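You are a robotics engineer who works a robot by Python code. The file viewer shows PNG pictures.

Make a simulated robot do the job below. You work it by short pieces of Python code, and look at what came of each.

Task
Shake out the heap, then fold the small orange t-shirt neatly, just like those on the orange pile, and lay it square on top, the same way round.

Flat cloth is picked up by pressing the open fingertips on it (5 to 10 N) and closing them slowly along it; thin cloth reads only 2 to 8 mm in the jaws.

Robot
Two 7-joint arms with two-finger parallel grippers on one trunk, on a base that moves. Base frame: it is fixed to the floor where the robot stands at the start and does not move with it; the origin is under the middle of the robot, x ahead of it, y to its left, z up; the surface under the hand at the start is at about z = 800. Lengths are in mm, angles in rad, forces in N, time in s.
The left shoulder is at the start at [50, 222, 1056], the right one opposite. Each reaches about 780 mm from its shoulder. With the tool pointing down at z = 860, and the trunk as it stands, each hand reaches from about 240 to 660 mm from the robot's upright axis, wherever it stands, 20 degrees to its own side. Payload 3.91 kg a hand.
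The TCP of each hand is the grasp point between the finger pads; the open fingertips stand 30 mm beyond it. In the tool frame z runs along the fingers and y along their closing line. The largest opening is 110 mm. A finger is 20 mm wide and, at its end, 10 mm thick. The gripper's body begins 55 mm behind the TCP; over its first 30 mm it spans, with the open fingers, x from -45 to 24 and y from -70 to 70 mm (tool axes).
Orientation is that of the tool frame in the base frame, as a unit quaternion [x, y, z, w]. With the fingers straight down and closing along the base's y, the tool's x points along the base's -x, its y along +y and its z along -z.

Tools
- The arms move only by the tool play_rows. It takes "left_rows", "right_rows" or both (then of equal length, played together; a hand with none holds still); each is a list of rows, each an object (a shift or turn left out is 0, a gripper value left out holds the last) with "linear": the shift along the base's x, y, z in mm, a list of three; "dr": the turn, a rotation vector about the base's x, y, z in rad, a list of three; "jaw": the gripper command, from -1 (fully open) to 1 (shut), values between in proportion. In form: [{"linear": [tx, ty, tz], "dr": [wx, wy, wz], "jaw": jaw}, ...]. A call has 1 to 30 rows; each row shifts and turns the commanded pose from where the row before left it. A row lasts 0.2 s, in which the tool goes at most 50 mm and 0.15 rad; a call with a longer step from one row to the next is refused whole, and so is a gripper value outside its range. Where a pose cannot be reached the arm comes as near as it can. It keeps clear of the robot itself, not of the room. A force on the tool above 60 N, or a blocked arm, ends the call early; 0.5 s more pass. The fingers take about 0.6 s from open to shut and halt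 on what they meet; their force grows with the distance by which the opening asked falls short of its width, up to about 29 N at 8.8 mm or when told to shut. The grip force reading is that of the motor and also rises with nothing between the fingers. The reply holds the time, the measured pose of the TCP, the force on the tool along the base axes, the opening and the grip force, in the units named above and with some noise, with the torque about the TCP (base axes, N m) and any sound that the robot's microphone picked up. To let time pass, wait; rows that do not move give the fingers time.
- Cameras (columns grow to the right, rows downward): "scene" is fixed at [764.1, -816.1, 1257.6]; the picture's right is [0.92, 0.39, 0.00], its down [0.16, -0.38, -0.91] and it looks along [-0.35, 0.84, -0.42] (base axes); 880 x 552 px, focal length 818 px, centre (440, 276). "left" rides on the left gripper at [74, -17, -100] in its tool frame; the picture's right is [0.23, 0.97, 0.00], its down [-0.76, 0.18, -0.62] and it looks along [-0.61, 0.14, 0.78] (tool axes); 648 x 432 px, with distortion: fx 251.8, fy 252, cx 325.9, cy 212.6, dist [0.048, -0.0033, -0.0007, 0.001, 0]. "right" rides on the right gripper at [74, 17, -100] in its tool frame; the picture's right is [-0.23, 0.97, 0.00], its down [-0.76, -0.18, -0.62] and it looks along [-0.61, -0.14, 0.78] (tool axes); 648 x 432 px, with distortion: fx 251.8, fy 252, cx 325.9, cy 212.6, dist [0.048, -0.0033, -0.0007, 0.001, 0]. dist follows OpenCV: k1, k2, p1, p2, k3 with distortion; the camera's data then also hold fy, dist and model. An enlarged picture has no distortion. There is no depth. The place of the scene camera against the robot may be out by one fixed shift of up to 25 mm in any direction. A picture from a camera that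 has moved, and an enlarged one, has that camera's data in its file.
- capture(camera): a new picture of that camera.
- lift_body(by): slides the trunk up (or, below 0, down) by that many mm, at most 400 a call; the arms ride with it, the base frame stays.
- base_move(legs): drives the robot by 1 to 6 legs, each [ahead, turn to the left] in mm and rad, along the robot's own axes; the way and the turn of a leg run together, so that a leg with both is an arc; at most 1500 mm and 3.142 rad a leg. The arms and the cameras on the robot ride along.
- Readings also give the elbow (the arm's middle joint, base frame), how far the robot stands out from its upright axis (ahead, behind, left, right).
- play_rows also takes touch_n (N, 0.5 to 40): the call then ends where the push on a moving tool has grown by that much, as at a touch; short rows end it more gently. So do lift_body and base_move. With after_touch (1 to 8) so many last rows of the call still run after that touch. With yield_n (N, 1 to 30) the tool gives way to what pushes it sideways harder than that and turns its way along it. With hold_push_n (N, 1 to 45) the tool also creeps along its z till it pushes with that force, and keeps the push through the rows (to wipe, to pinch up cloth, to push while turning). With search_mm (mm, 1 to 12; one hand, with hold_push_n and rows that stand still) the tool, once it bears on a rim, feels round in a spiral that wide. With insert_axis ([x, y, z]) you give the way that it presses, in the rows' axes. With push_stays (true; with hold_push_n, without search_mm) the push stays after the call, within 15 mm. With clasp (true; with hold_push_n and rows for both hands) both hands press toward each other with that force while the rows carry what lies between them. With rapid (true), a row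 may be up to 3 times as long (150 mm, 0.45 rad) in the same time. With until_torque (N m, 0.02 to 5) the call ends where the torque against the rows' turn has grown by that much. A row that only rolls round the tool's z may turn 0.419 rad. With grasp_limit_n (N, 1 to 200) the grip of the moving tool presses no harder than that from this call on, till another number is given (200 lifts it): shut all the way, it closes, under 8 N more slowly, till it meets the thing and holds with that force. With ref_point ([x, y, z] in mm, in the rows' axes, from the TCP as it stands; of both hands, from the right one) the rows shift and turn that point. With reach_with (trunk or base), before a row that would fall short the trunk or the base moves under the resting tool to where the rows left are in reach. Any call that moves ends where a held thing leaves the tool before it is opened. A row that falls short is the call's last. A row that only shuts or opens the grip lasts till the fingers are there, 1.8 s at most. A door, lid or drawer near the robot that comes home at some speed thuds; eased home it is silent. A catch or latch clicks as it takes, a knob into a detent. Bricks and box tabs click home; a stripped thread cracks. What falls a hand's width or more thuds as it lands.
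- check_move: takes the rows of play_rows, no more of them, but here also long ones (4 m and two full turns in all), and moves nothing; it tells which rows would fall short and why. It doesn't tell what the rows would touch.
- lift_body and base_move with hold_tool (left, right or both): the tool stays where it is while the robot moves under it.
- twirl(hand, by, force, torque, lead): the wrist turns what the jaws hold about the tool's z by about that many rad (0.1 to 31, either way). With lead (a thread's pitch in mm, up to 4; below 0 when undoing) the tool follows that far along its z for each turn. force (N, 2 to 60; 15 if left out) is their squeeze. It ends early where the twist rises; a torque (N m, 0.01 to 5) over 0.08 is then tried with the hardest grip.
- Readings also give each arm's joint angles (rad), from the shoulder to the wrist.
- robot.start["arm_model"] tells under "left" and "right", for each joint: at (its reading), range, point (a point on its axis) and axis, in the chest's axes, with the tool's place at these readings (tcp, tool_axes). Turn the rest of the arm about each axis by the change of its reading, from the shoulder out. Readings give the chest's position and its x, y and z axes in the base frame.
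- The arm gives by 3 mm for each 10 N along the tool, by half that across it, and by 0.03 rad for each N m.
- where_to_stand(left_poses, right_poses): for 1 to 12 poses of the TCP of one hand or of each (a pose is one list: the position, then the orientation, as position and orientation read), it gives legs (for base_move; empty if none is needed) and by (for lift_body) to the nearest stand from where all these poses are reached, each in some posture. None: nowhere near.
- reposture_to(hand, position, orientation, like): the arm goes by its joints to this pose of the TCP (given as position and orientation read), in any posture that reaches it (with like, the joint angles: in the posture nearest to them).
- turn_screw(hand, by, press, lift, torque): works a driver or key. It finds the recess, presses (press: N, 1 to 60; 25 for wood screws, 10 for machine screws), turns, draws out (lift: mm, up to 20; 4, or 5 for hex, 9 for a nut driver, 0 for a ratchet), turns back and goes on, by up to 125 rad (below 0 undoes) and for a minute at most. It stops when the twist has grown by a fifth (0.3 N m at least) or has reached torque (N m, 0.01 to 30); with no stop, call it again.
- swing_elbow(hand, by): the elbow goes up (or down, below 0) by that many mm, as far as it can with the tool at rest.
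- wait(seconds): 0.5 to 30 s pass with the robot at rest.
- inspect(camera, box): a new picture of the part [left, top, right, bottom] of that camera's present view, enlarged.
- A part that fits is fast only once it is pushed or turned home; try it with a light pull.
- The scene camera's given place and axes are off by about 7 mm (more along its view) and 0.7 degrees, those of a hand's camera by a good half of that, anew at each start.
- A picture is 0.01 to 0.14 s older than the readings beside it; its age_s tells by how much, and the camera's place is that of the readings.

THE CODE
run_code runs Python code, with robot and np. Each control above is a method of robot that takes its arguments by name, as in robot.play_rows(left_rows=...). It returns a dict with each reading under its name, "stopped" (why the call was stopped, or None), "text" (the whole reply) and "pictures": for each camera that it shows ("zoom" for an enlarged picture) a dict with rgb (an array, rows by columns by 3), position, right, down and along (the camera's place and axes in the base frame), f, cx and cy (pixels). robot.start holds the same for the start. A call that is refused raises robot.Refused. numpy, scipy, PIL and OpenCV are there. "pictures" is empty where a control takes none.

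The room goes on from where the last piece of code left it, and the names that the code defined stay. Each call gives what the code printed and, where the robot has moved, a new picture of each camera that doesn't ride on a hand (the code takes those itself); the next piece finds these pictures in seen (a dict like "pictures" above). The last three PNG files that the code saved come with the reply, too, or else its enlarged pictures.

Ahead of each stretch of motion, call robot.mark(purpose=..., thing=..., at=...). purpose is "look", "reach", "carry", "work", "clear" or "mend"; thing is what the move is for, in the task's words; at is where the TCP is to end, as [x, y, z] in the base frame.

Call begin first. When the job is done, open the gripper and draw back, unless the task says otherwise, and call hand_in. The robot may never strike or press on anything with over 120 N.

Request:
begin()

```text
The code runs in /workdir/runs/start0.
time: 0.0
left_position: [399.9, -53.5, 1125.4]
left_orientation: [0.001, 1.0, 0.0, 0.001]
left_ft_force: [0.0, 0.0, 0.0]
left_wrist_torque: [0.0, 0.0, 0.0]
left_grip_width: 110.2
left_finger_force: 0.2
left_joint angles: [2.358, -0.024, -1.808, 1.134, -0.761, 1.703, -2.026]
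left_elbow: [263.0, 195.0, 1263.0]
right_position: [332.4, -325.8, 1108.0]
right_orientation: [0.0, 1.0, -0.002, -0.001]
right_ft_force: [0.0, 0.0, 0.0]
right_wrist_torque: [0.0, 0.0, 0.0]
right_grip_width: 110.2
right_finger_force: 0.2
right_joint angles: [-0.108, 2.18, 0.571, 1.843, -0.862, 1.759, -2.587]
right_elbow: [86.0, -460.0, 1232.0]
trunk travel left (down, up): [-298.0, 185.0]
robot x, y, heading: [-4.6, 1.1, -0.001]
stands out: [450.0, 290.0, 290.0, 530.0]
chest position: [-0.0, -0.0, 1055.9]
chest axes: [[1.0, 0.0, 0.0], [0.0, 1.0, 0.0], [0.0, 0.0, 1.0]]
at 0 s; pictures: scene
```

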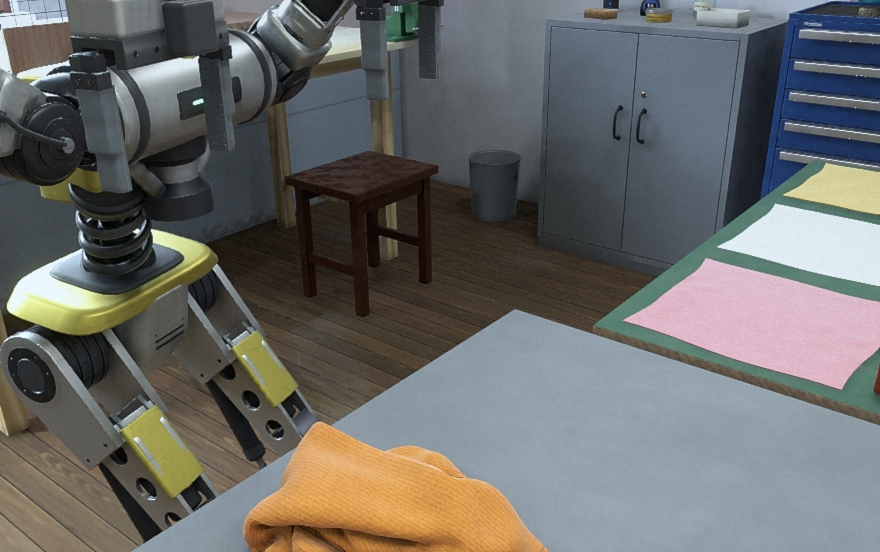

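```python
from PIL import Image
import json
print(robot.start.keys())
def save(p,name):
    Image.fromarray(np.asarray(p['rgb']).astype(np.uint8)).save(name)
def cap(c):
    r=robot.capture(camera=c)
    p=r['pictures'][c]
    return p
L0=cap('left');R0=cap('right');S0=cap('scene')
save(L0,'l0.png');save(R0,'r0.png')
for p in (L0,R0,S0): print({k:v for k,v in p.items() if k!='rgb'})
print(robot.start['arm_model'])
```

```text
dict_keys(['stopped', 'text', 'time', 'left_position', 'left_orientation', 'left_ft_force', 'left_wrist_torque', 'left_grip_width', 'left_finger_force', 'left_joint angles', 'left_elbow', 'right_position', 'right_orientation', 'right_ft_force', 'right_wrist_torque', 'right_grip_width', 'right_finger_force', 'right_joint angles', 'right_elbow', 'trunk travel left (down, up)', 'robot x, y, heading', 'stands out', 'chest position', 'chest axes', 'pictures', 'arm_model'])
{'position': array([ 326.1,  -69.8, 1225.9]), 'right': array([-2.248e-01,  9.744e-01, -3.000e-04]), 'down': array([0.7604, 0.1755, 0.6253]), 'along': array([ 0.6094,  0.1403, -0.7804]), 'f': 251.8, 'cx': 325.9, 'cy': 212.6, 'fy': 252.0, 'dist': array([ 0.048 , -0.0033, -0.0007,  0.001 ,  0.    ]), 'model': 'radial', 'age_s': 0.023}
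{'position': array([ 259.4, -308.5, 1207. ]), 'right': array([ 0.228 ,  0.9737, -0.0036]), 'down': array([ 0.7621, -0.1761,  0.6231]), 'along': array([ 0.606 , -0.1448, -0.7822]), 'f': 251.8, 'cx': 325.9, 'cy': 212.6, 'fy': 252.0, 'dist': array([ 0.048 , -0.0033, -0.0007,  0.001 ,  0.    ]), 'model': 'radial', 'age_s': 0.019}
{'position': array([ 764.1, -816.1, 1257.6]), 'right': array([0.9225, 0.386 , 0.    ]), 'down': array([ 0.1605, -0.3836, -0.9094]), 'along': array([-0.3511,  0.8389, -0.4159]), 'f': 817.5, 'cx': 440.0, 'cy': 276.0, 'age_s': 0.033}
{'left': {'at': [2.35777, -0.02531, -1.80868, 1.13481, -0.76114, 1.70309, -2.0258], 'range': [[-1.15192, 2.96706], [-0.40143, 2.56563], [-2.56563, 2.56563], [0.03491, 2.51327], [-2.86234, 2.86234], [-2.00713, 2.00713], [-3.00197, 3.00197]], 'point': [[50.0, 157.8, 0.0], [50.0, 222.2, 0.0], [113.0, 220.0, 63.2], [263.0, 195.3, 207.0], [314.5, 120.9, 233.6], [399.5, -53.7, 259.5], [399.6, -53.6, 204.5]], 'axis': [[0.0, -1.0, 0.0], [-0.7082, 0.0, 0.706], [-0.7058, 0.0253, -0.7079], [0.6924, 0.2356, -0.6819], [-0.4337, 0.8913, -0.1323], [0.8991, 0.4378, 0.0024], [-0.0023, -0.0007, 1.0]], 'slides': [False, False, False, False, False, False, False], 'tcp': [399.9, -53.5, 69.5], 'tool_axes': [[-1.0, 0.0019, -0.0023], [0.0019, 1.0, 0.0007], [0.0023, 0.0007, -1.0]]}, 'right': {'at': [-0.10821, 2.17974, 0.5709, 1.84254, -0.86149, 1.75894, -2.58693], 'range': [[-1.15192, 2.96706], [-0.40143, 2.56563], [-2.56563, 2.56563], [0.03491, 2.51327], [-2.86234, 2.86234], [-2.00713, 2.00713], [-3.00197, 3.00197]], 'point': [[50.0, -157.8, 0.0], [50.0, -222.2, 0.0], [55.5, -295.5, 50.8], [86.1, -460.2, 176.2], [169.0, -426.6, 206.0], [332.6, -325.2, 242.1], [332.5, -325.3, 187.1]], 'axis': [[0.0, -1.0, 0.0], [-0.9941, 0.0, 0.1081], [0.0618, -0.8203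, 0.5686], [-0.4626, 0.4813, 0.7446], [0.8354, 0.5178, 0.1843], [-0.5265, 0.8501, -0.002], [-0.0013, -0.0031, -1.0]], 'slides': [False, False, False, False, False, False, False], 'tcp': [332.4, -325.8, 52.1], 'tool_axes': [[-1.0, 0.0002, 0.0013], [0.0002, 1.0, -0.0031], [-0.0013, -0.0031, -1.0]]}}
at 0 s; pictures: l0.png, r0.png
```

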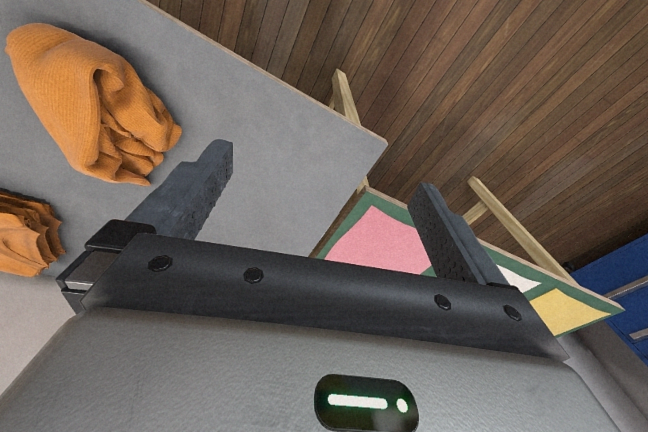

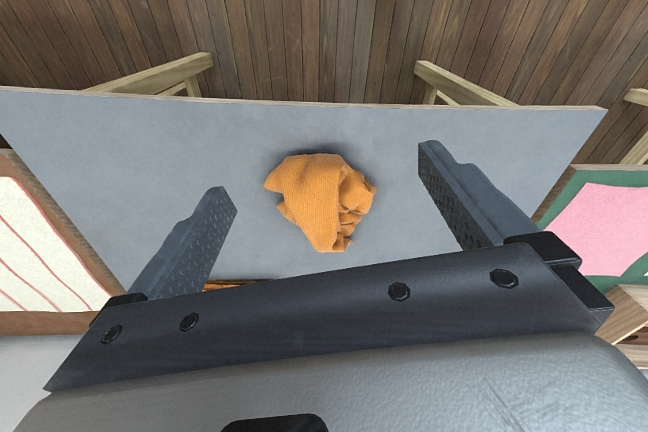

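```python
import cv2
np.set_printoptions(precision=1,suppress=True,linewidth=150)
def ray(p,uv):
    uv=np.atleast_2d(np.array(uv,float))
    if 'dist' in p and p['dist'] is not None:
        K=np.array([[p['f'],0,p['cx']],[0,p.get('fy',p['f']),p['cy']],[0,0,1]])
        n=cv2.undistortPoints(uv.reshape(-1,1,2),K,np.array(p['dist'],float)).reshape(-1,2)
    else:
        n=np.c_[(uv[:,0]-p['cx'])/p['f'],(uv[:,1]-p['cy'])/p.get('fy',p['f'])]
    d=n[:,:1]*np.array(p['right'])+n[:,1:]*np.array(p['down'])+np.array(p['along'])
    return d
def onz(p,uv,z=800):
    d=ray(p,uv);o=np.array(p['position'],float)
    t=(z-o[2])/d[:,2]
    return o+d*t[:,None]
def proj(p,P):
    P=np.atleast_2d(np.array(P,float))-np.array(p['position'])
    x=P@np.array(p['right']);y=P@np.array(p['down']);z=P@np.array(p['along'])
    x=x/z;y=y/z
    if 'dist' in p and p['dist'] is not None:
        k1,k2,p1,p2,k3=p['dist'];r2=x*x+y*y
        f=1+k1*r2+k2*r2*r2+k3*r2**3
        x,y=x*f+2*p1*x*y+p2*(r2+2*x*x),y*f+p1*(r2+2*y*y)+2*p2*x*y
    out=np.c_[x*p['f']+p['cx'],y*p.get('fy',p['f'])+p['cy']]
    out[z<=1]=-1e4
    return out
def tri(pu):
    A=np.zeros((3,3));b=np.zeros(3);L=[]
    for p,uv in pu:
        d=ray(p,uv)[0];d/=np.linalg.norm(d);M=np.eye(3)-np.outer(d,d);o=np.array(p['position'],float)
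        A+=M;b+=M@o;L.append((M,o))
    X=np.linalg.solve(A,b)
    return X,[round(float(np.linalg.norm(M@(X-o))),1) for M,o in L]
def top(p,x0,x1,y0,y1,z=800,s=1.0,grid=50):
    # top view: picture up = +x, picture left = +y
    H=int((x1-x0)*s);W=int((y1-y0)*s)
    xs=x1-(np.arange(H)+.5)/s;ys=y1-(np.arange(W)+.5)/s
    X,Y=np.meshgrid(xs,ys,indexing='ij')
    uv=proj(p,np.c_[X.ravel(),Y.ravel(),np.full(X.size,z)]).astype(np.float32)
    im=cv2.remap(np.asarray(p['rgb']).astype(np.uint8),uv[:,0].reshape(H,W),uv[:,1].reshape(H,W),cv2.INTER_CUBIC)
    if grid:
        im=im.copy();ov=im.copy()
        for x in range(int(np.ceil(x0/grid))*grid,int(x1)+1,grid):
            r=int((x1-x)*s);cv2.line(ov,(0,r),(W,r),(0,255,255),1)
        for y in range(int(np.ceil(y0/grid))*grid,int(y1)+1,grid):
            c=int((y1-y)*s);cv2.line(ov,(c,0),(c,H),(0,255,255),1)
        im=cv2.addWeighted(im,.75,ov,.25,0)
        g2=grid if grid*s>=50 else 2*grid
        for x in range(int(np.ceil(x0/g2))*g2,int(x1)+1,g2):
            cv2.putText(im,str(x),(2,int((x1-x)*s)-2),cv2.FONT_HERSHEY_SIMPLEX,.4,(255,255,255),1)
        for y in range(int(np.ceil(y0/g2))*g2,int(y1)+1,g2):
            cv2.putText(im,str(y),(int((y1-y)*s)+2,12),cv2.FONT_HERSHEY_SIMPLEX,.4,(255,255,255),1)
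    return im
def sv(im,name): Image.fromarray(im).save(name)
print(tri([(S0,(515,309)),(L0,(388,143)),(R0,(607,109))]))
sv(top(L0,100,1100,-1100,500,s=.7),'tl.png');sv(top(R0,100,1100,-1100,500,s=.7),'tr.png');sv(top(S0,100,1100,-1100,500,s=.7),'ts.png')
```

```text
(array([489.1,  86.2, 780.4]), [2.2, 1.5, 0.9])
at 0 s; pictures: tl.png, tr.png, ts.png
```

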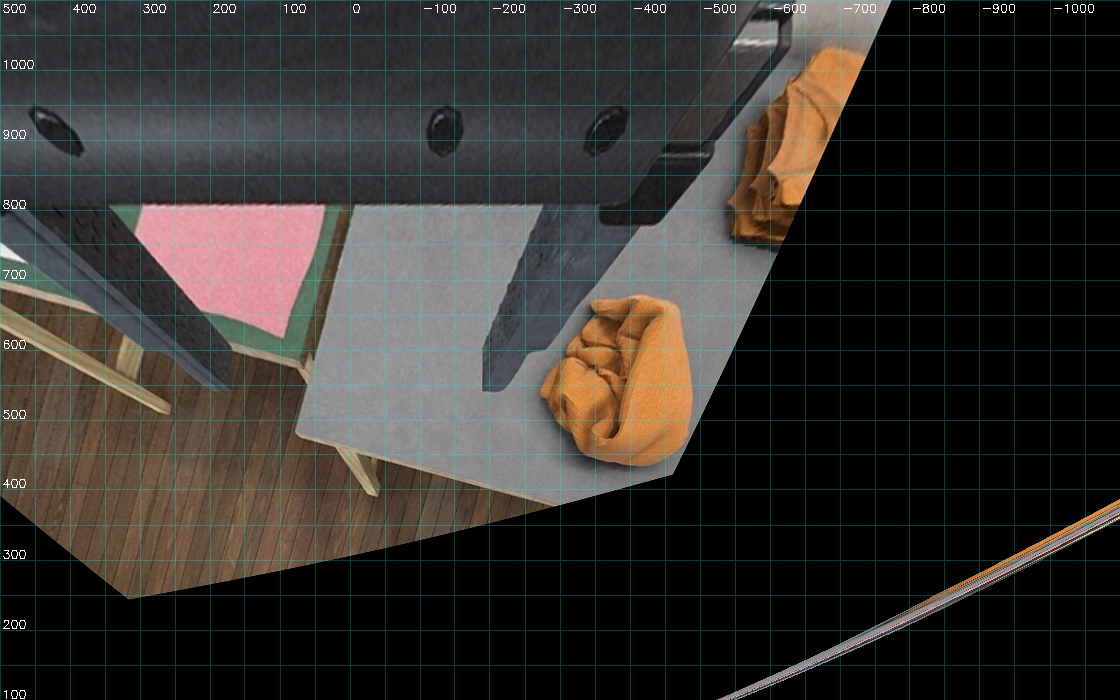

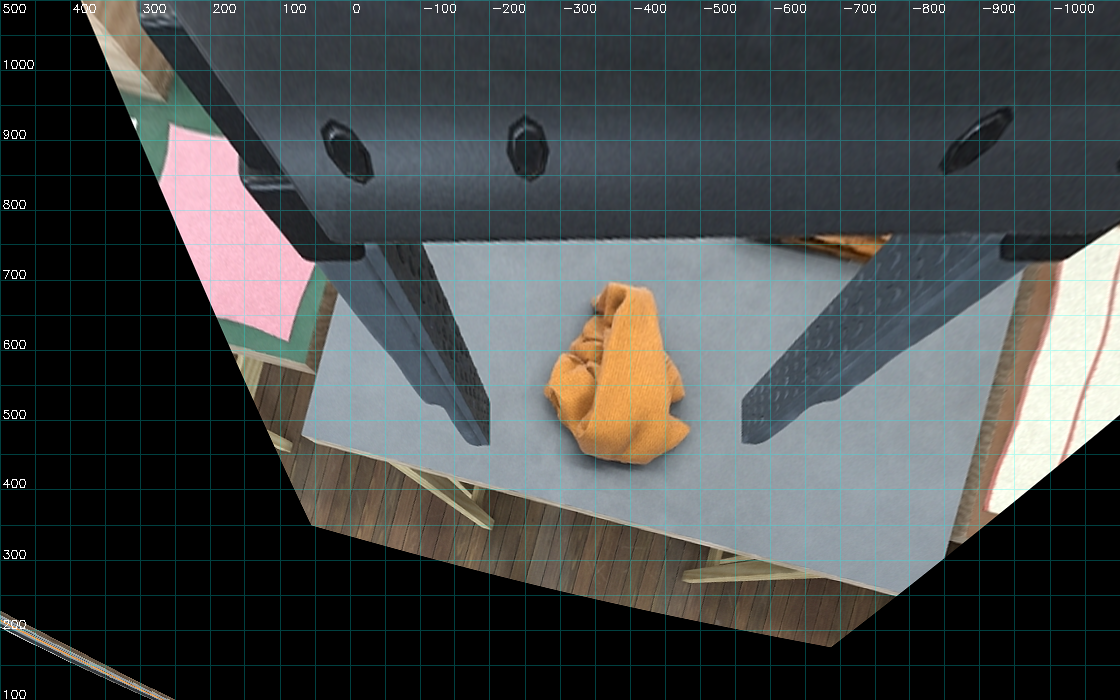

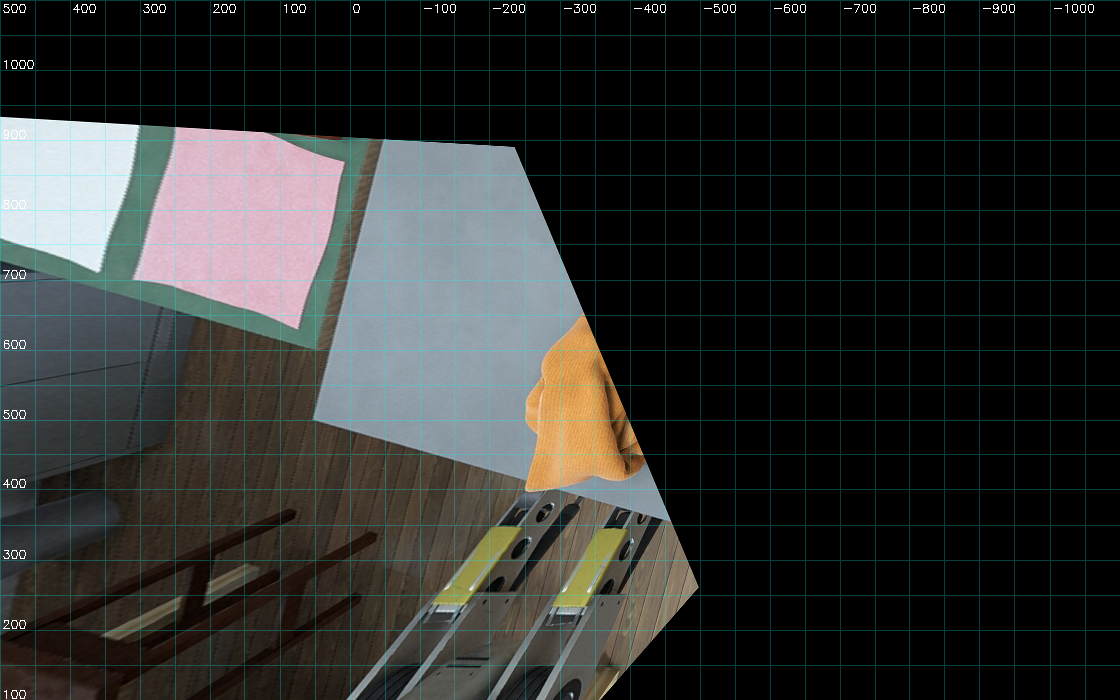

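```python
def insp(c,box):
    r=robot.inspect(camera=c,box=box)
    return r['pictures']['zoom']
ZL=insp('left',[0,10,210,200]);ZR=insp('right',[240,135,400,265]);ZP=insp('left',[0,170,120,290])
save(ZL,'a.png');save(ZR,'b.png');save(ZP,'c.png')
print({k:v for k,v in ZL.items() if k!='rgb'},ZL['rgb'].shape)
```

```text
{'position': array([ 326.1,  -69.8, 1225.9]), 'right': array([-0.2,  1. , -0. ]), 'down': array([0.8, 0.2, 0.6]), 'along': array([ 0.6,  0.1, -0.8]), 'f': 598.3, 'cx': 755.7, 'cy': 463.7, 'age_s': 0.023} (436, 648, 3)
at 0 s; pictures: a.png, b.png, c.png
```

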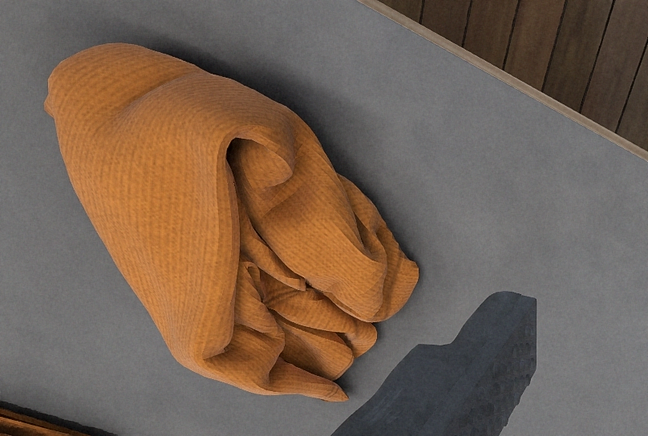

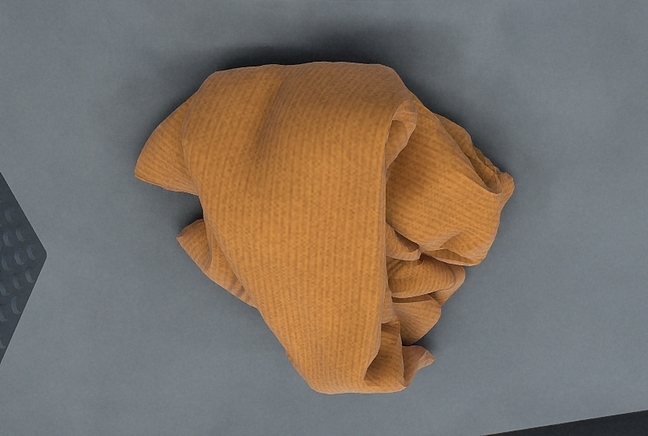

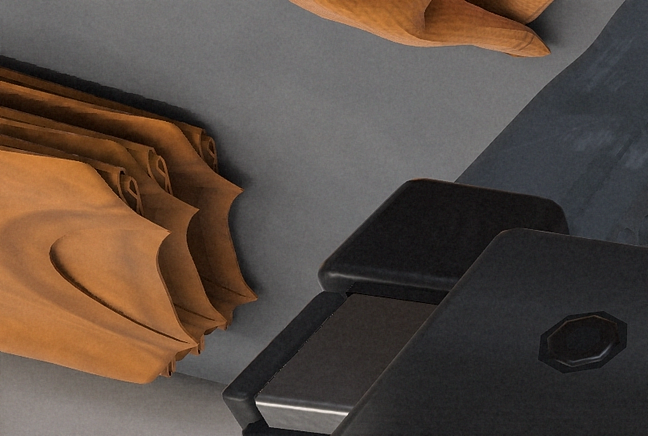

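```python
ZS=insp('scene',[220,390,570,552]);save(ZS,'a.png')
ZP2=insp('right',[180,250,300,320]);save(ZP2,'b.png')
```

```text
at 0 s; pictures: a.png, b.png
```

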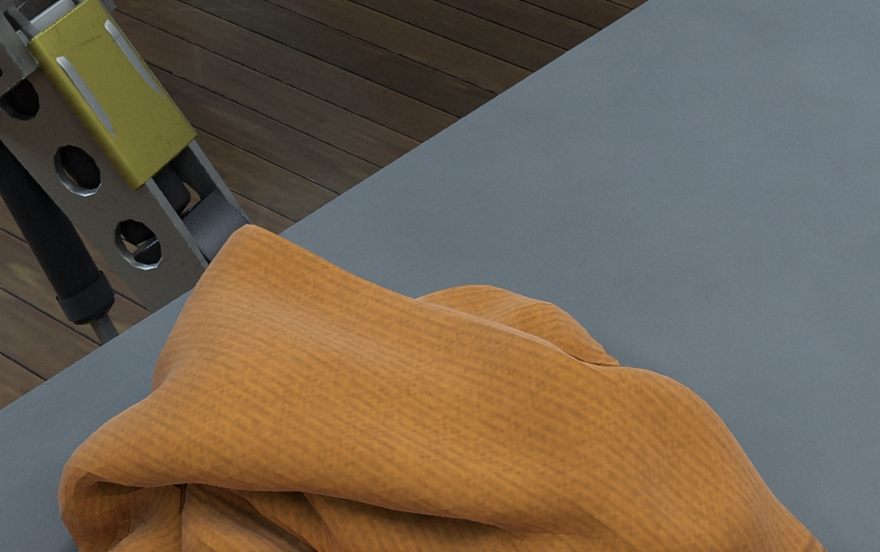

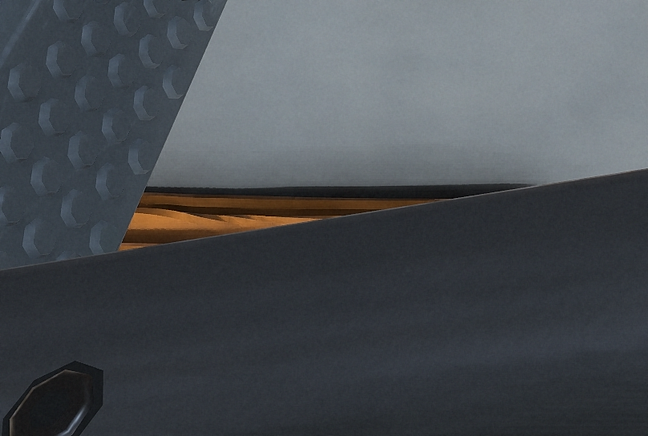

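```python
Z1=insp('left',[60,45,160,115]);Z2=insp('left',[60,110,170,190]);Z3=insp('right',[300,145,390,260])
save(Z1,'a.png');save(Z2,'b.png');save(Z3,'c.png')
```

```text
at 0 s; pictures: a.png, b.png, c.png
```

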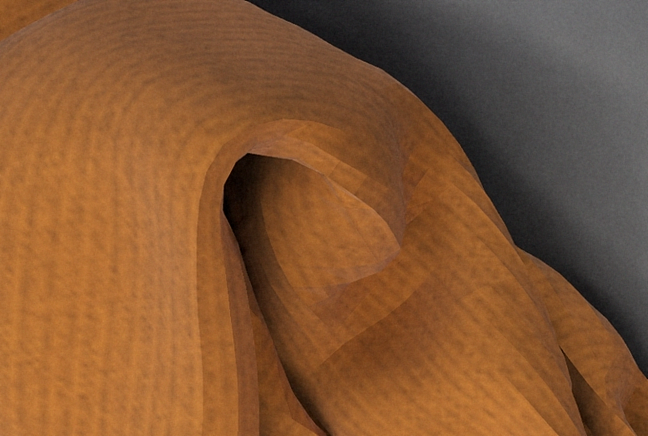

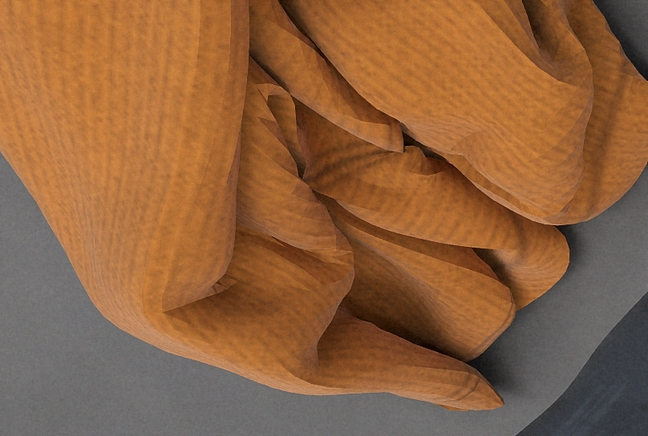

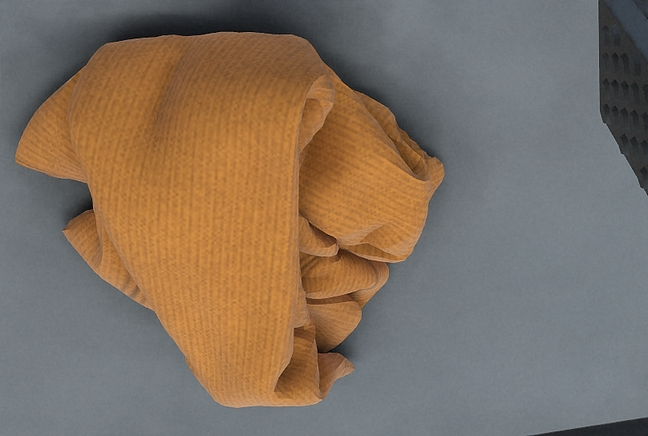

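```python
def mirror(p):
    q=dict(p);M=np.array([1,-1,1.])
    for k in ('position','right','down','along'): q[k]=np.array(p[k])*M
    return q
Sm=mirror(S0)
for n,a,b in [('pad top',(155,408),(232,349)),('pad bot',(203,470),(278,402)),('pad out bot',(172,497),(297,385)),('pelvis',(85,330),(217,258)),('knee',(200,505),(305,420))]:
    print(n,tri([(S0,a),(Sm,b)]))
for z in (775,780,790,800):
    print(z,onz(R0,[(607,109),(300,101),(0,87),(130,290),(540,222)],z).round(0).tolist(),onz(L0,[(388,143),(140,0),(308,258)],z).round(0).tolist(),onz(S0,[(515,309),(133,551),(879,424)],z).round(0).tolist())
Z1=insp('scene',[0,200,400,552]);save(Z1,'a.png')
```

```text
pad top (array([ 32. , -89. , 620.7]), [0.1, 0.1])
pad bot (array([105.1, -93.3, 539.1]), [0.8, 0.8])
pad out bot (array([ 101.5, -153.5,  535.8]), [2.1, 2.1])
pelvis (array([ -15.1, -135.3,  753. ]), [3.5, 3.5])
knee (array([ 125.5, -123.3,  499.5]), [10.3, 10.3])
775 [[491.0, 91.0, 775.0], [361.0, -377.0, 775.0], [249.0, -811.0, 775.0], [741.0, -989.0, 775.0], [725.0, 60.0, 775.0]] [[490.0, 87.0, 775.0], [381.0, -311.0, 775.0], [841.0, -0.0, 775.0]] [[487.0, 100.0, 775.0], [334.0, -438.0, 775.0], [908.0, -4.0, 775.0]]
780 [[488.0, 86.0, 780.0], [360.0, -376.0, 780.0], [250.0, -806.0, 780.0], [736.0, -981.0, 780.0], [720.0, 55.0, 780.0]] [[488.0, 85.0, 780.0], [381.0, -309.0, 780.0], [835.0, -1.0, 780.0]] [[490.0, 90.0, 780.0], [338.0, -442.0, 780.0], [907.0, -13.0, 780.0]]
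790 [[483.0, 77.0, 790.0], [358.0, -374.0, 790.0], [250.0, -794.0, 790.0], [724.0, -966.0, 790.0], [709.0, 47.0, 790.0]] [[485.0, 82.0, 790.0], [380.0, -303.0, 790.0], [824.0, -3.0, 790.0]] [[496.0, 71.0, 790.0], [347.0, -450.0, 790.0], [904.0, -29.0, 790.0]]
800 [[478.0, 68.0, 800.0], [355.0, -373.0, 800.0], [250.0, -782.0, 800.0], [713.0, -950.0, 800.0], [698.0, 38.0, 800.0]] [[481.0, 78.0, 800.0], [378.0, -298.0, 800.0], [812.0, -4.0, 800.0]] [[501.0, 52.0, 800.0], [356.0, -458.0, 800.0], [901.0, -46.0, 800.0]]
at 0 s; pictures: a.png
```

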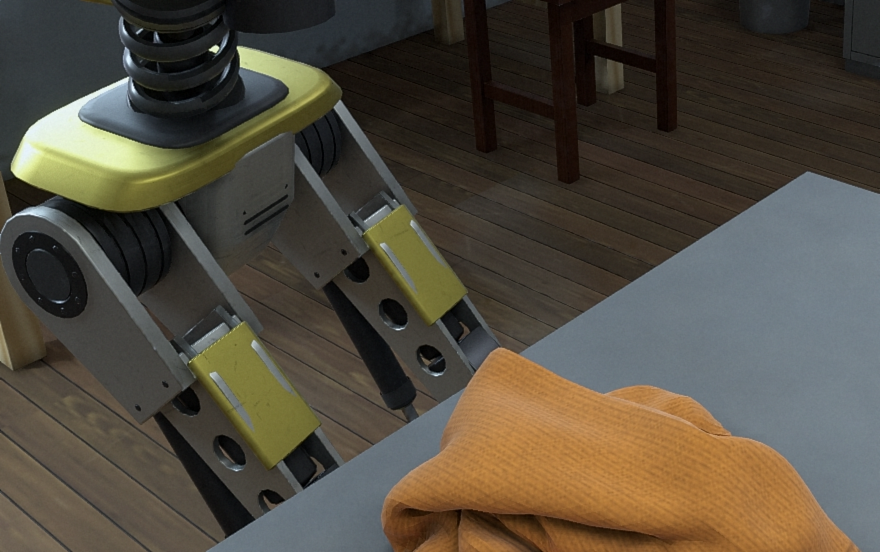

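```python
TH=-0.2606
Rt=np.array([[np.cos(TH),-np.sin(TH),0],[np.sin(TH),np.cos(TH),0],[0,0,1]])  # table->base
def toT(P): return np.array(P,float)@Rt
def toB(P): return np.array(P,float)@Rt.T
def camT(p):
    q=dict(p)
    for k in ('position','right','down','along'): q[k]=toT(p[k])
    return q
print('legs',onz(camT(R0),[(418,62),(416,75),(210,53),(213,67)],0), onz(camT(L0),[(337,70)],0))
print('corners',onz(camT(R0),[(607,109),(0,87),(130,290),(10,148)],780))
print('pile',onz(camT(R0),[(205,281),(275,280)],780),onz(camT(ZP),[(215,165),(243,190),(258,298),(225,335),(0,55)],790))
print('far edge',onz(camT(ZP),[(165,378),(225,388)],780),onz(camT(R0),[(0,337),(80,335)],780))
print('tip',tri([(camT(Z2),(503,405)),(camT(Z3),(354,369))]))
Z1=insp('right',[380,30,540,130]);save(Z1,'a.png')
Z1=insp('right',[70,20,250,130]);save(Z1,'b.png')
```

```text
legs [[ 493.9  145.2    0. ]
 [ 539.9  149.5   -0. ]
 [ 490.4 -696.1    0. ]
 [ 538.3 -697.1    0. ]] [[494.3 154.6   0. ]]
corners [[ 449.6  209.1  780. ]
 [ 448.7 -714.   780. ]
 [ 963.6 -758.8  780. ]
 [ 546.8 -771.2  780. ]]
pile [[ 919.8 -545.2  780. ]
 [ 910.9 -354.8  780. ]] [[ 922.3 -332.   790. ]
 [ 937.7 -318.9  790. ]
 [1046.3 -318.4  790. ]
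 [1101.4 -341.8  790. ]
 [ 885.1 -427.6  790. ]]
far edge [[1197.6 -394.4  780. ]
 [1190.7 -355.9  780. ]] [[ 1222.1 -1264.6   780. ]
 [ 1216.5 -1022.3   780. ]]
tip (array([ 736.1, -159. ,  800.1]), [1.7, 1.7])
at 0 s; pictures: a.png, b.png
```

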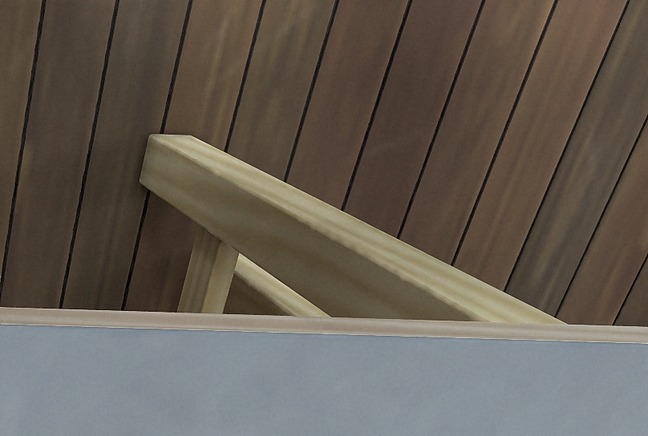

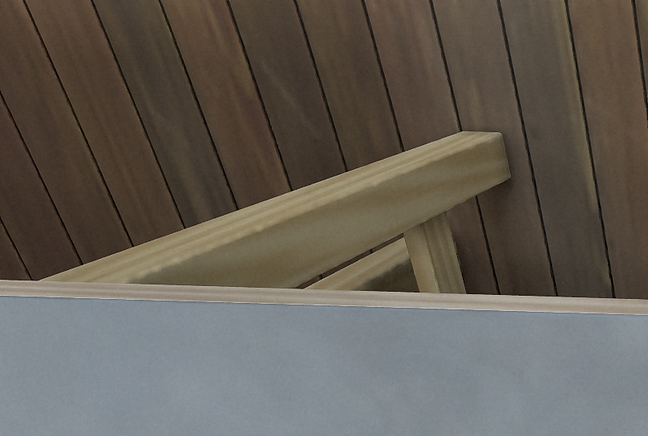

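```python
from scipy.spatial.transform import Rotation as Rot
ST={}
def upd(r):
    for k,v in r.items():
        if k not in ('pictures',): ST[k]=v
    return r
upd(robot.start)
def pos(h): return toT(ST[h+'_position'])
def rot(h): return Rt.T@Rot.from_quat(ST[h+'_orientation']).as_matrix()
def status():
    for h in ('left','right'):
        R=rot(h)
        print(h,'pos',pos(h),'z',np.round(R[:,2],2).tolist(),'y',np.round(R[:,1],2).tolist(),'F',toT(ST[h+'_ft_force']),'w',ST[h+'_grip_width'],'gf',ST[h+'_finger_force'],'q',np.round(ST[h+'_joint angles'],2).tolist(),'elb',toT(ST[h+'_elbow']).round(0))
    b=ST['robot x, y, heading']
    print('t',ST['time'],'base',toT([b[0],b[1],0])[:2],round(b[2]-TH,3),'chest',toT(ST['chest position']),'stopped',ST['stopped'])
def mark(purpose,thing,atT): robot.mark(purpose=purpose,thing=thing,at=[float(v) for v in toB(atT)])
def capT(c):
    r=robot.capture(camera=c);return camT(r['pictures'][c])
def inspT(c,box): return camT(insp(c,[int(v) for v in box]))
mark('reach','the heap (small orange t-shirt)',[620,-320,1125])
r=upd(robot.base_move(legs=[[0,-1.26],[269,0],[95,1.0]]))
print(r['text']);status()
L1=capT('left');R1=capT('right');save(L1,'a.png');save(R1,'b.png')
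```

```text
time: 7.6
left_position: [528.0, -473.7, 1125.3]
left_orientation: [0.133, 0.991, 0.0, 0.001]
left_ft_force: [-1.6, 1.2, -0.2]
left_wrist_torque: [-0.19, -0.24, 0.08]
left_grip_width: 110.2
left_finger_force: 0.1
left_joint angles: [2.356, -0.024, -1.806, 1.134, -0.763, 1.703, -2.025]
left_elbow: [462.0, -198.0, 1263.0]
right_position: [391.6, -718.2, 1107.8]
right_orientation: [0.132, 0.991, -0.002, -0.001]
right_ft_force: [-1.7, 0.5, -0.1]
right_wrist_torque: [0.17, -0.27, 0.16]
right_grip_width: 110.2
right_finger_force: 0.0
right_joint angles: [-0.11, 2.182, 0.571, 1.843, -0.86, 1.758, -2.587]
right_elbow: [119.0, -783.0, 1232.0]
trunk travel left (down, up): [-298.0, 185.0]
robot x, y, heading: [153.6, -317.5, -0.262]
stands out: [450.0, 290.0, 290.0, 530.0]
chest position: [156.3, -316.9, 1055.9]
chest axes: [[0.9649, -0.2627, 0.0001], [0.2627, 0.9649, -0.0001], [-0.0001, 0.0001, 1.0]]
left pos [ 632.2 -321.7 1125.3] z [0.0, 0.0, -1.0] y [0.01, 1.0, 0.0] F [-1.9  0.7 -0.2] w 110.2 gf 0.1 q [2.36, -0.02, -1.81, 1.13, -0.76, 1.7, -2.02] elb [ 497.  -72. 1263.]
right pos [ 563.4 -593.1 1107.8] z [-0.0, -0.0, -1.0] y [0.0, 1.0, -0.0] F [-1.8  0.  -0.1] w 110.2 gf 0.0 q [-0.11, 2.18, 0.57, 1.84, -0.86, 1.76, -2.59] elb [ 317. -726. 1232.]
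t 7.6 base [ 230.2 -267.2] -0.001 chest [ 232.7 -265.9 1055.9] stopped None
at 8 s; pictures: scene, a.png, b.png
```

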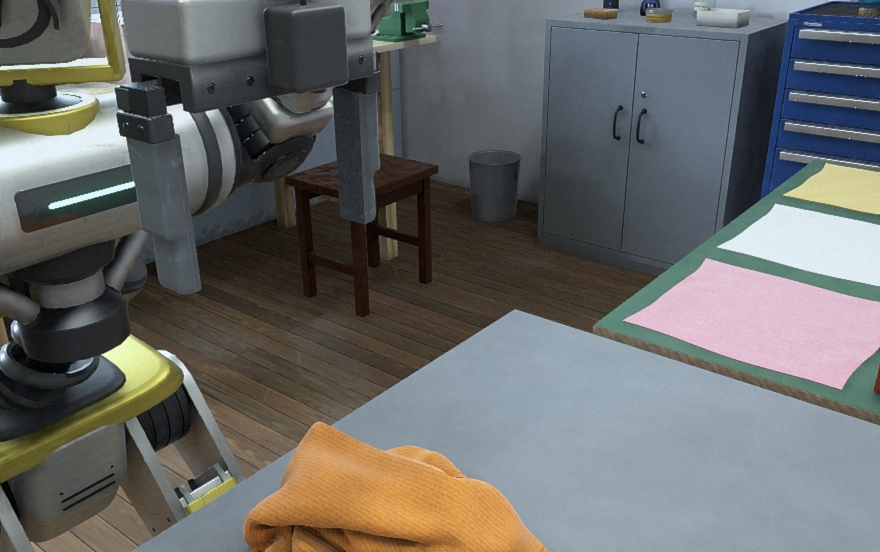

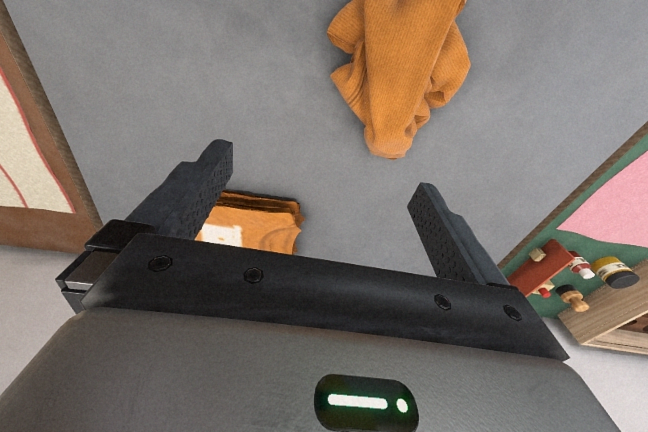

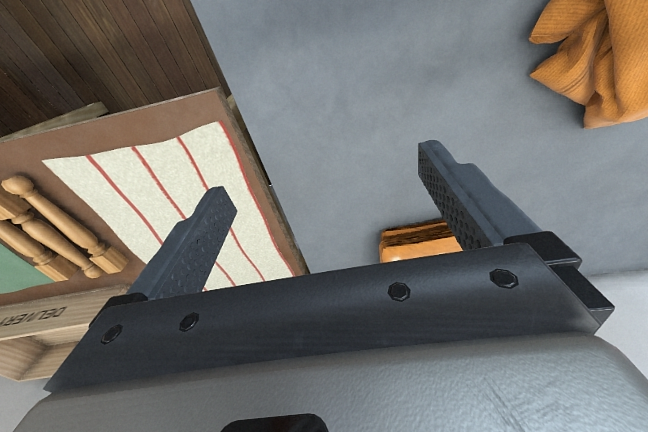

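```python
A=inspT('left',[185,175,320,265]);B=inspT('right',[365,205,475,275]);C=inspT('right',[500,0,648,140])
save(A,'a.png');save(B,'b.png');save(C,'c.png')
```

```text
at 8 s; pictures: a.png, b.png, c.png
```

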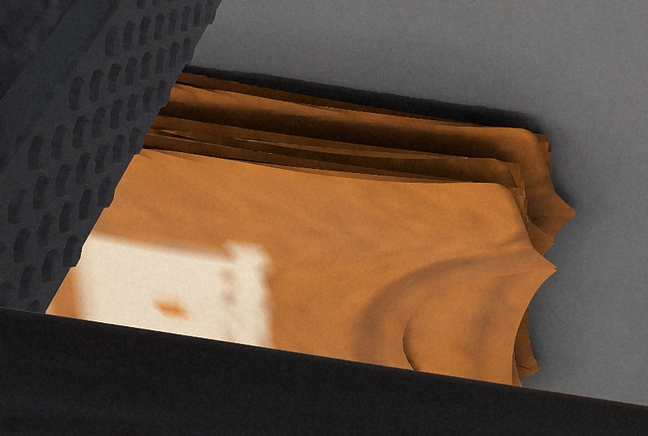

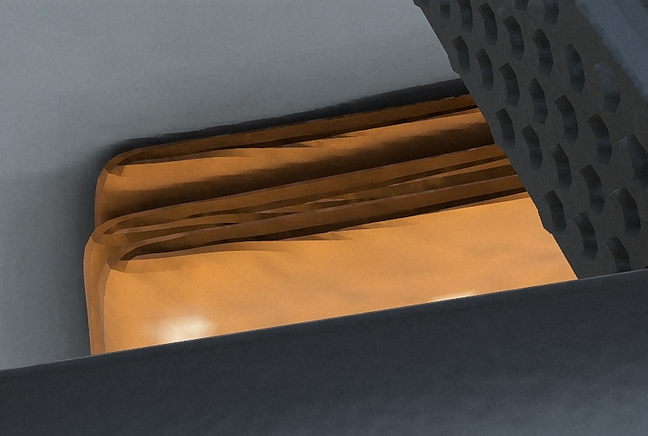

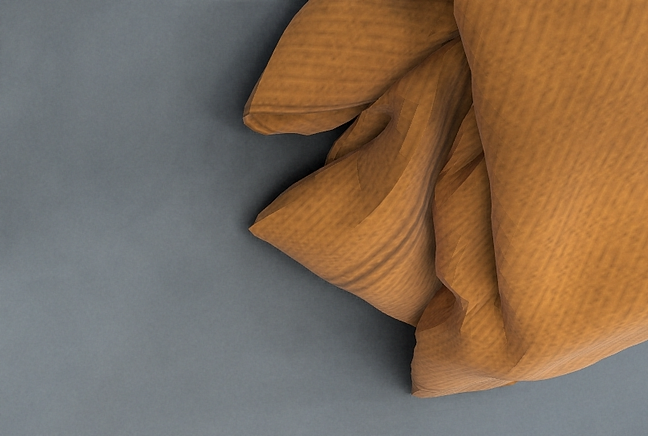

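```python
D=inspT('left',[310,0,490,170]);save(D,'a.png')
E=inspT('left',[320,50,430,120]);save(E,'b.png')
F=inspT('right',[520,50,630,125]);save(F,'c.png')
```

```text
at 8 s; pictures: a.png, b.png, c.png
```

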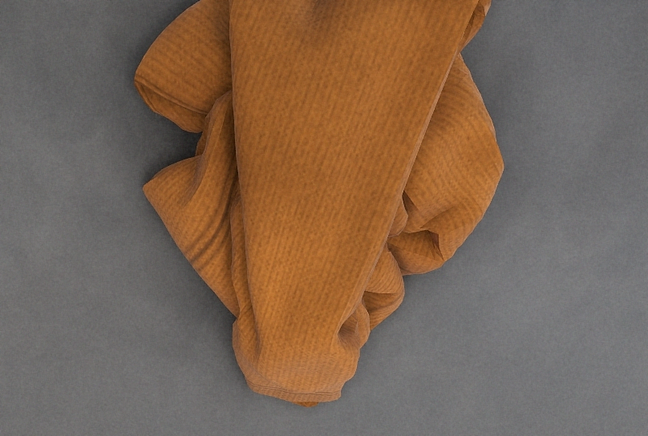

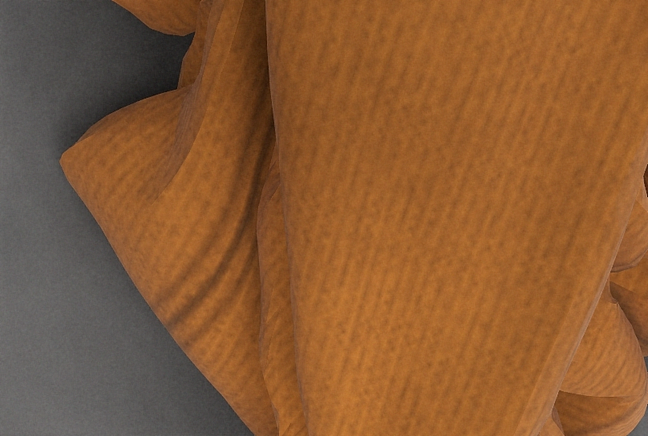

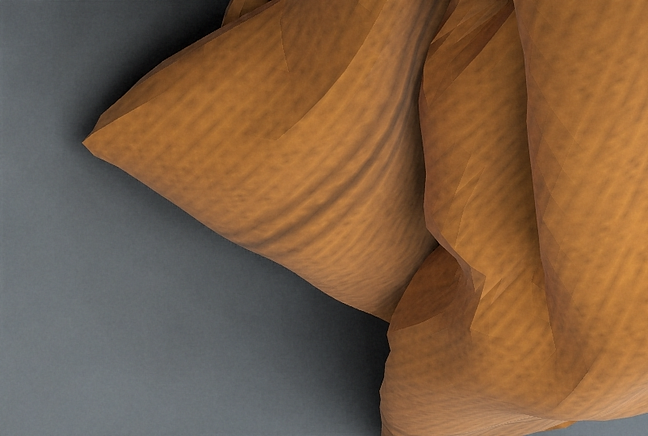

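```python
print('neck tip',tri([(E,(61,160)),(F,(83,143))]),tri([(E,(61,160)),(F,(83,143)),(camT(Z3),(63,231))]))
print('stitch at seam',tri([(E,(170,332)),(F,(255,249))]))
print('seam further',onz(E,[(250,432)],800),onz(F,[(390,322)],800))
print('cuff tip',tri([(D,(135,76)),(C,(244,118))]))
print('pile neck near top',tri([(A,(556,268)),(camT(ZP),(168,232))]))
print('pile neck near bottom',tri([(A,(576,212)),(camT(ZP),(243,190))]))
print('pile corner top',tri([(A,(508,186)),(camT(ZP),(95,167))]))
print('neckline',tri([(A,(404,340)),(camT(ZP),(50,253))]))
for z in (830,840,850):
    print(z,onz(camT(ZP),[(168,232),(197,344),(95,167),(150,383),(50,253)],z).round(0).tolist(),onz(B,[(105,268),(105,350),(530,193)],z).round(0).tolist())
```

```text
neck tip (array([ 635.6, -313.5,  791.7]), [0.4, 0.4]) (array([ 632.8, -319.2,  806.5]), [5.0, 3.4, 3.4])
stitch at seam (array([ 665.9, -276.7,  808.3]), [0.1, 0.1])
seam further [[ 688.9 -246.1  800. ]] [[ 697.6 -230.7  800. ]]
cuff tip (array([ 585.3, -330.6,  800.7]), [1.8, 1.8])
pile neck near top (array([ 906.4, -310.2,  851.5]), [0.4, 0.4])
pile neck near bottom (array([ 910. , -303.9,  809.5]), [0.4, 0.4])
pile corner top (array([ 865.9, -335.5,  853.5]), [0.6, 0.6])
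neckline (array([ 957.8, -369. ,  853.4]), [2.2, 2.2])
830 [[940.0, -329.0, 830.0], [1050.0, -326.0, 830.0], [900.0, -358.0, 830.0], [1112.0, -358.0, 830.0], [993.0, -392.0, 830.0]] [[905.0, -551.0, 830.0], [950.0, -556.0, 830.0], [902.0, -406.0, 830.0]]
840 [[925.0, -320.0, 840.0], [1032.0, -317.0, 840.0], [886.0, -348.0, 840.0], [1092.0, -348.0, 840.0], [976.0, -382.0, 840.0]] [[894.0, -552.0, 840.0], [938.0, -556.0, 840.0], [891.0, -411.0, 840.0]]
850 [[909.0, -312.0, 850.0], [1013.0, -308.0, 850.0], [872.0, -339.0, 850.0], [1072.0, -339.0, 850.0], [959.0, -372.0, 850.0]] [[883.0, -553.0, 850.0], [926.0, -557.0, 850.0], [880.0, -415.0, 850.0]]
at 8 s; pictures: none, as the robot has not moved
```

```python
R0m=np.array([[-1,0,0],[0,1,0],[0,0,-1.]])
def ori(yaw=0,tilt=0,az=0):
    # degrees; yaw about vertical first, then the fingers lean by tilt toward azimuth az (table frame)
    a=np.radians(az);ax=np.array([np.sin(a),-np.cos(a),0])
    return Rot.from_rotvec(ax*np.radians(tilt)).as_matrix()@Rot.from_euler('z',yaw,degrees=True).as_matrix()@R0m
def ozy(z,y):
    z=np.array(z,float);z/=np.linalg.norm(z);y=np.array(y,float);y-=z*(y@z);y/=np.linalg.norm(y)
    return np.c_[np.cross(y,z),y,z]
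def jw(w): return float(np.clip(1-2*w/110.,-1,1))
def rows_from(h,poses,p0=None,R0=None):
    p=pos(h) if p0 is None else p0;R=rot(h) if R0 is None else R0;out=[]
    for q in poses:
        P,Q=np.array(q[0],float),q[1]
        d={'linear':[float(v) for v in toB(P-p)],'dr':[float(v) for v in toB(Rot.from_matrix(Q@R.T).as_rotvec())]}
        if len(q)>2 and q[2] is not None: d['jaw']=float(q[2])
        out.append(d);p,R=P,Q
    return out
from scipy.spatial.transform import Slerp,RotationSpline
from scipy.interpolate import PchipInterpolator,CubicSpline
def path(wps,v=42,w=0.13,n=None,ease=True):
    """wps: {hand:[(P,R[,jaw]),...]} with equal counts; smooth way from the present pose through them"""
    K={h:[(pos(h),rot(h),None)]+[(np.array(q[0],float),q[1],q[2] if len(q)>2 else None) for q in L] for h,L in wps.items()}
    m=len(next(iter(K.values())))
    seg=np.zeros(m-1)
    for h,L in K.items():
        for i in range(m-1):
            seg[i]=max(seg[i],np.linalg.norm(L[i+1][0]-L[i][0])/v,Rot.from_matrix(L[i+1][1]@L[i][1].T).magnitude()/w,0.3)
    T=np.r_[0,np.cumsum(seg)]
    N=n or int(np.ceil(T[-1]))+(1 if ease else 0)
    while True:
        wt=np.ones(N)
        if ease and N>=4: wt[0]=wt[-1]=0.5
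        ts=np.minimum(np.cumsum(wt)/wt.sum()*T[-1],T[-1])
        out={};ok=True
        for h,L in K.items():
            Pi=PchipInterpolator(T,np.array([q[0] for q in L]))(ts) if m>2 else L[0][0]+np.outer(ts/T[-1],L[1][0]-L[0][0])
            Ri=Slerp(T,Rot.from_matrix(np.array([q[1] for q in L])))(ts).as_matrix()
            J=[L[min(m-1,int(np.searchsorted(T,t-1e-9)))][2] for t in ts]
            out[h]=[(Pi[i],Ri[i],J[i]) for i in range(N)]
            for d in rows_from(h,out[h]):
                if np.linalg.norm(d['linear'])>49.5 or np.linalg.norm(d['dr'])>0.148: ok=False
        if ok: return out
        N+=1
def check(ps,full=False):
    N=len(next(iter(ps.values())))
    idx=list(range(N)) if N<=30 else sorted(set(np.linspace(0,N-1,30).round().astype(int)))
    r=robot.check_move(**{h+'_rows':rows_from(h,[L[i] for i in idx]) for h,L in ps.items()})
    print('check',N,'rows:',r['text']);return r
def play(ps,**kw):
    N=len(next(iter(ps.values())));rows={h:rows_from(h,L) for h,L in ps.items()}
    k=int(np.ceil(N/30));sz=int(np.ceil(N/k))
    for i in range(0,N,sz):
        r=upd(robot.play_rows(**{h+'_rows':R[i:i+sz] for h,R in rows.items()},**kw))
        if r['stopped']: print('STOPPED',r['stopped']);break
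    ex=[l for l in r['text'].split('\n') if not l.startswith(('time','left_','right_','trunk travel','robot x','stands','chest'))]
    if ex: print(ex)
    for h,L in ps.items():
        e=np.linalg.norm(pos(h)-L[-1][0]);ea=Rot.from_matrix(rot(h)@L[-1][1].T).magnitude()
        if e>4 or ea>0.04: print(h,'off by',round(e,1),round(ea,3))
    return r
AM=robot.start['arm_model']
def fk(h,q,chest=None):
    m=AM[h];R=np.eye(3);t=np.zeros(3);pts=[];axs=[]
    for i in range(7):
        p=R@np.array(m['point'][i])+t;a=R@np.array(m['axis'][i]);a/=np.linalg.norm(a);pts.append(p);axs.append(a)
        Q=Rot.from_rotvec(a*(q[i]-m['at'][i])).as_matrix();R=Q@R;t=Q@(t-p)+p
    tcp=R@np.array(m['tcp'])+t;TR=R@np.array(m['tool_axes']).T
    if chest is None: C=toT(ST['chest position']);A=toT(ST['chest axes']).T
    else: C=np.array(chest[:3],float);A=Rot.from_euler('z',chest[3]).as_matrix()
    return A@tcp+C,A@TR,np.array(pts)@A.T+C,np.array(axs)@A.T
for h in ('left','right'):
    t,R,pts,_=fk(h,ST[h+'_joint angles']);print(h,t,pos(h),np.round(R-rot(h),2).max())
    t,R,pts,_=fk(h,[0,0,0,1.57,0,0,0],(0,0,0,0));print(t,'\n',R,'\n',pts)
ps=path({'left':[([755,-120,975],ori(0))]});r=check(ps);print(r.keys())
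```

```text
left [ 632.6 -321.5 1125.7] [ 632.2 -321.7 1125.3] 0.0
[ 548.   222.2 -317.9] 
 [[-0.  0.  1.]
 [ 0.  1. -0.]
 [-1.  0. -0.]] 
 [[  50.   157.8    0. ]
 [  50.   222.2    0. ]
 [  50.   222.3  -89.3]
 [  70.   222.3 -297.6]
 [ 162.1  222.3 -317.7]
 [ 358.   222.2 -317.8]
 [ 413.   222.2 -317.8]]
right [ 563.4 -592.9 1107.7] [ 563.4 -593.1 1107.8] -0.0
[ 547.9 -222.3 -318.1] 
 [[-0.  0.  1.]
 [ 0.  1. -0.]
 [-1.  0. -0.]] 
 [[  50.  -157.8    0. ]
 [  50.  -222.2    0. ]
 [  50.  -222.2  -89.4]
 [  70.  -222.1 -297.6]
 [ 162.1 -222.1 -317.7]
 [ 357.9 -222.1 -317.9]
 [ 412.9 -222.2 -318. ]]
check 8 rows: every row is in reach
dict_keys(['stopped', 'text', 'every row is in reach', 'pictures'])
at 8 s; pictures: scene
```

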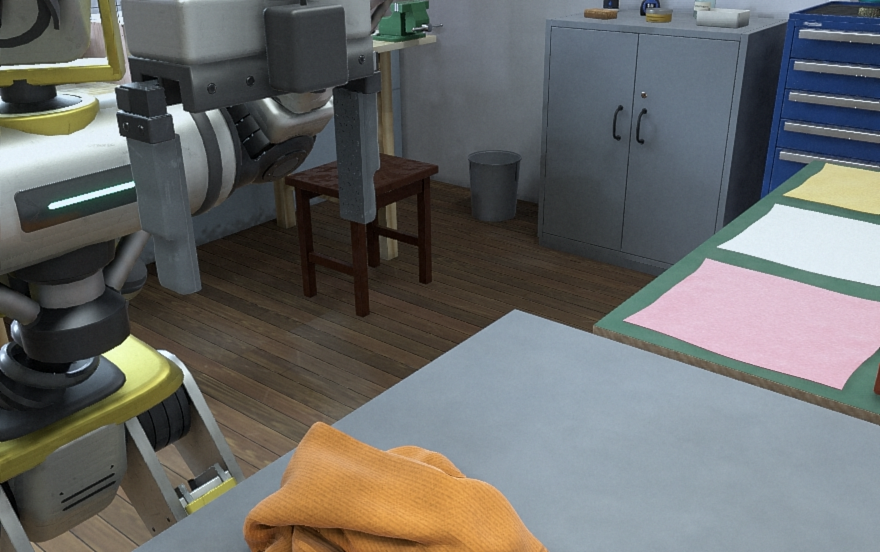

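```python
mark('reach','hem corner of the small orange t-shirt',[755,-120,975])
play(ps);status()
L2=capT('left');save(L2,'a.png')
uv=proj(L2,[736,-159,800])[0];print(uv)
G=inspT('left',[uv[0]-120,max(0,uv[1]-80),uv[0]+120,max(0,uv[1]-80)+160]);save(G,'b.png')
```

```text
["left joints allow a turn about the tool's z of: [0.698, -5.585]"]
left pos [ 755.1 -120.7  975.1] z [0.0, 0.0, -1.0] y [0.0, 1.0, 0.0] F [-0.3  0.  -0.2] w 110.2 gf 0.1 q [2.07, 0.43, -2.03, 1.3, -1.07, 1.48, -2.39] elb [ 533.   62. 1181.]
right pos [ 563.8 -592.9 1107.7] z [-0.0, -0.0, -1.0] y [0.0, 1.0, -0.0] F [-1.6  0.4 -0.1] w 110.2 gf 0.0 q [-0.11, 2.18, 0.57, 1.84, -0.86, 1.76, -2.59] elb [ 317. -727. 1232.]
t 10.2 base [ 230.3 -267.2] -0.001 chest [ 232.8 -266.1 1055.9] stopped None
[291.1  72.7]
at 10 s; pictures: scene, a.png, b.png
```

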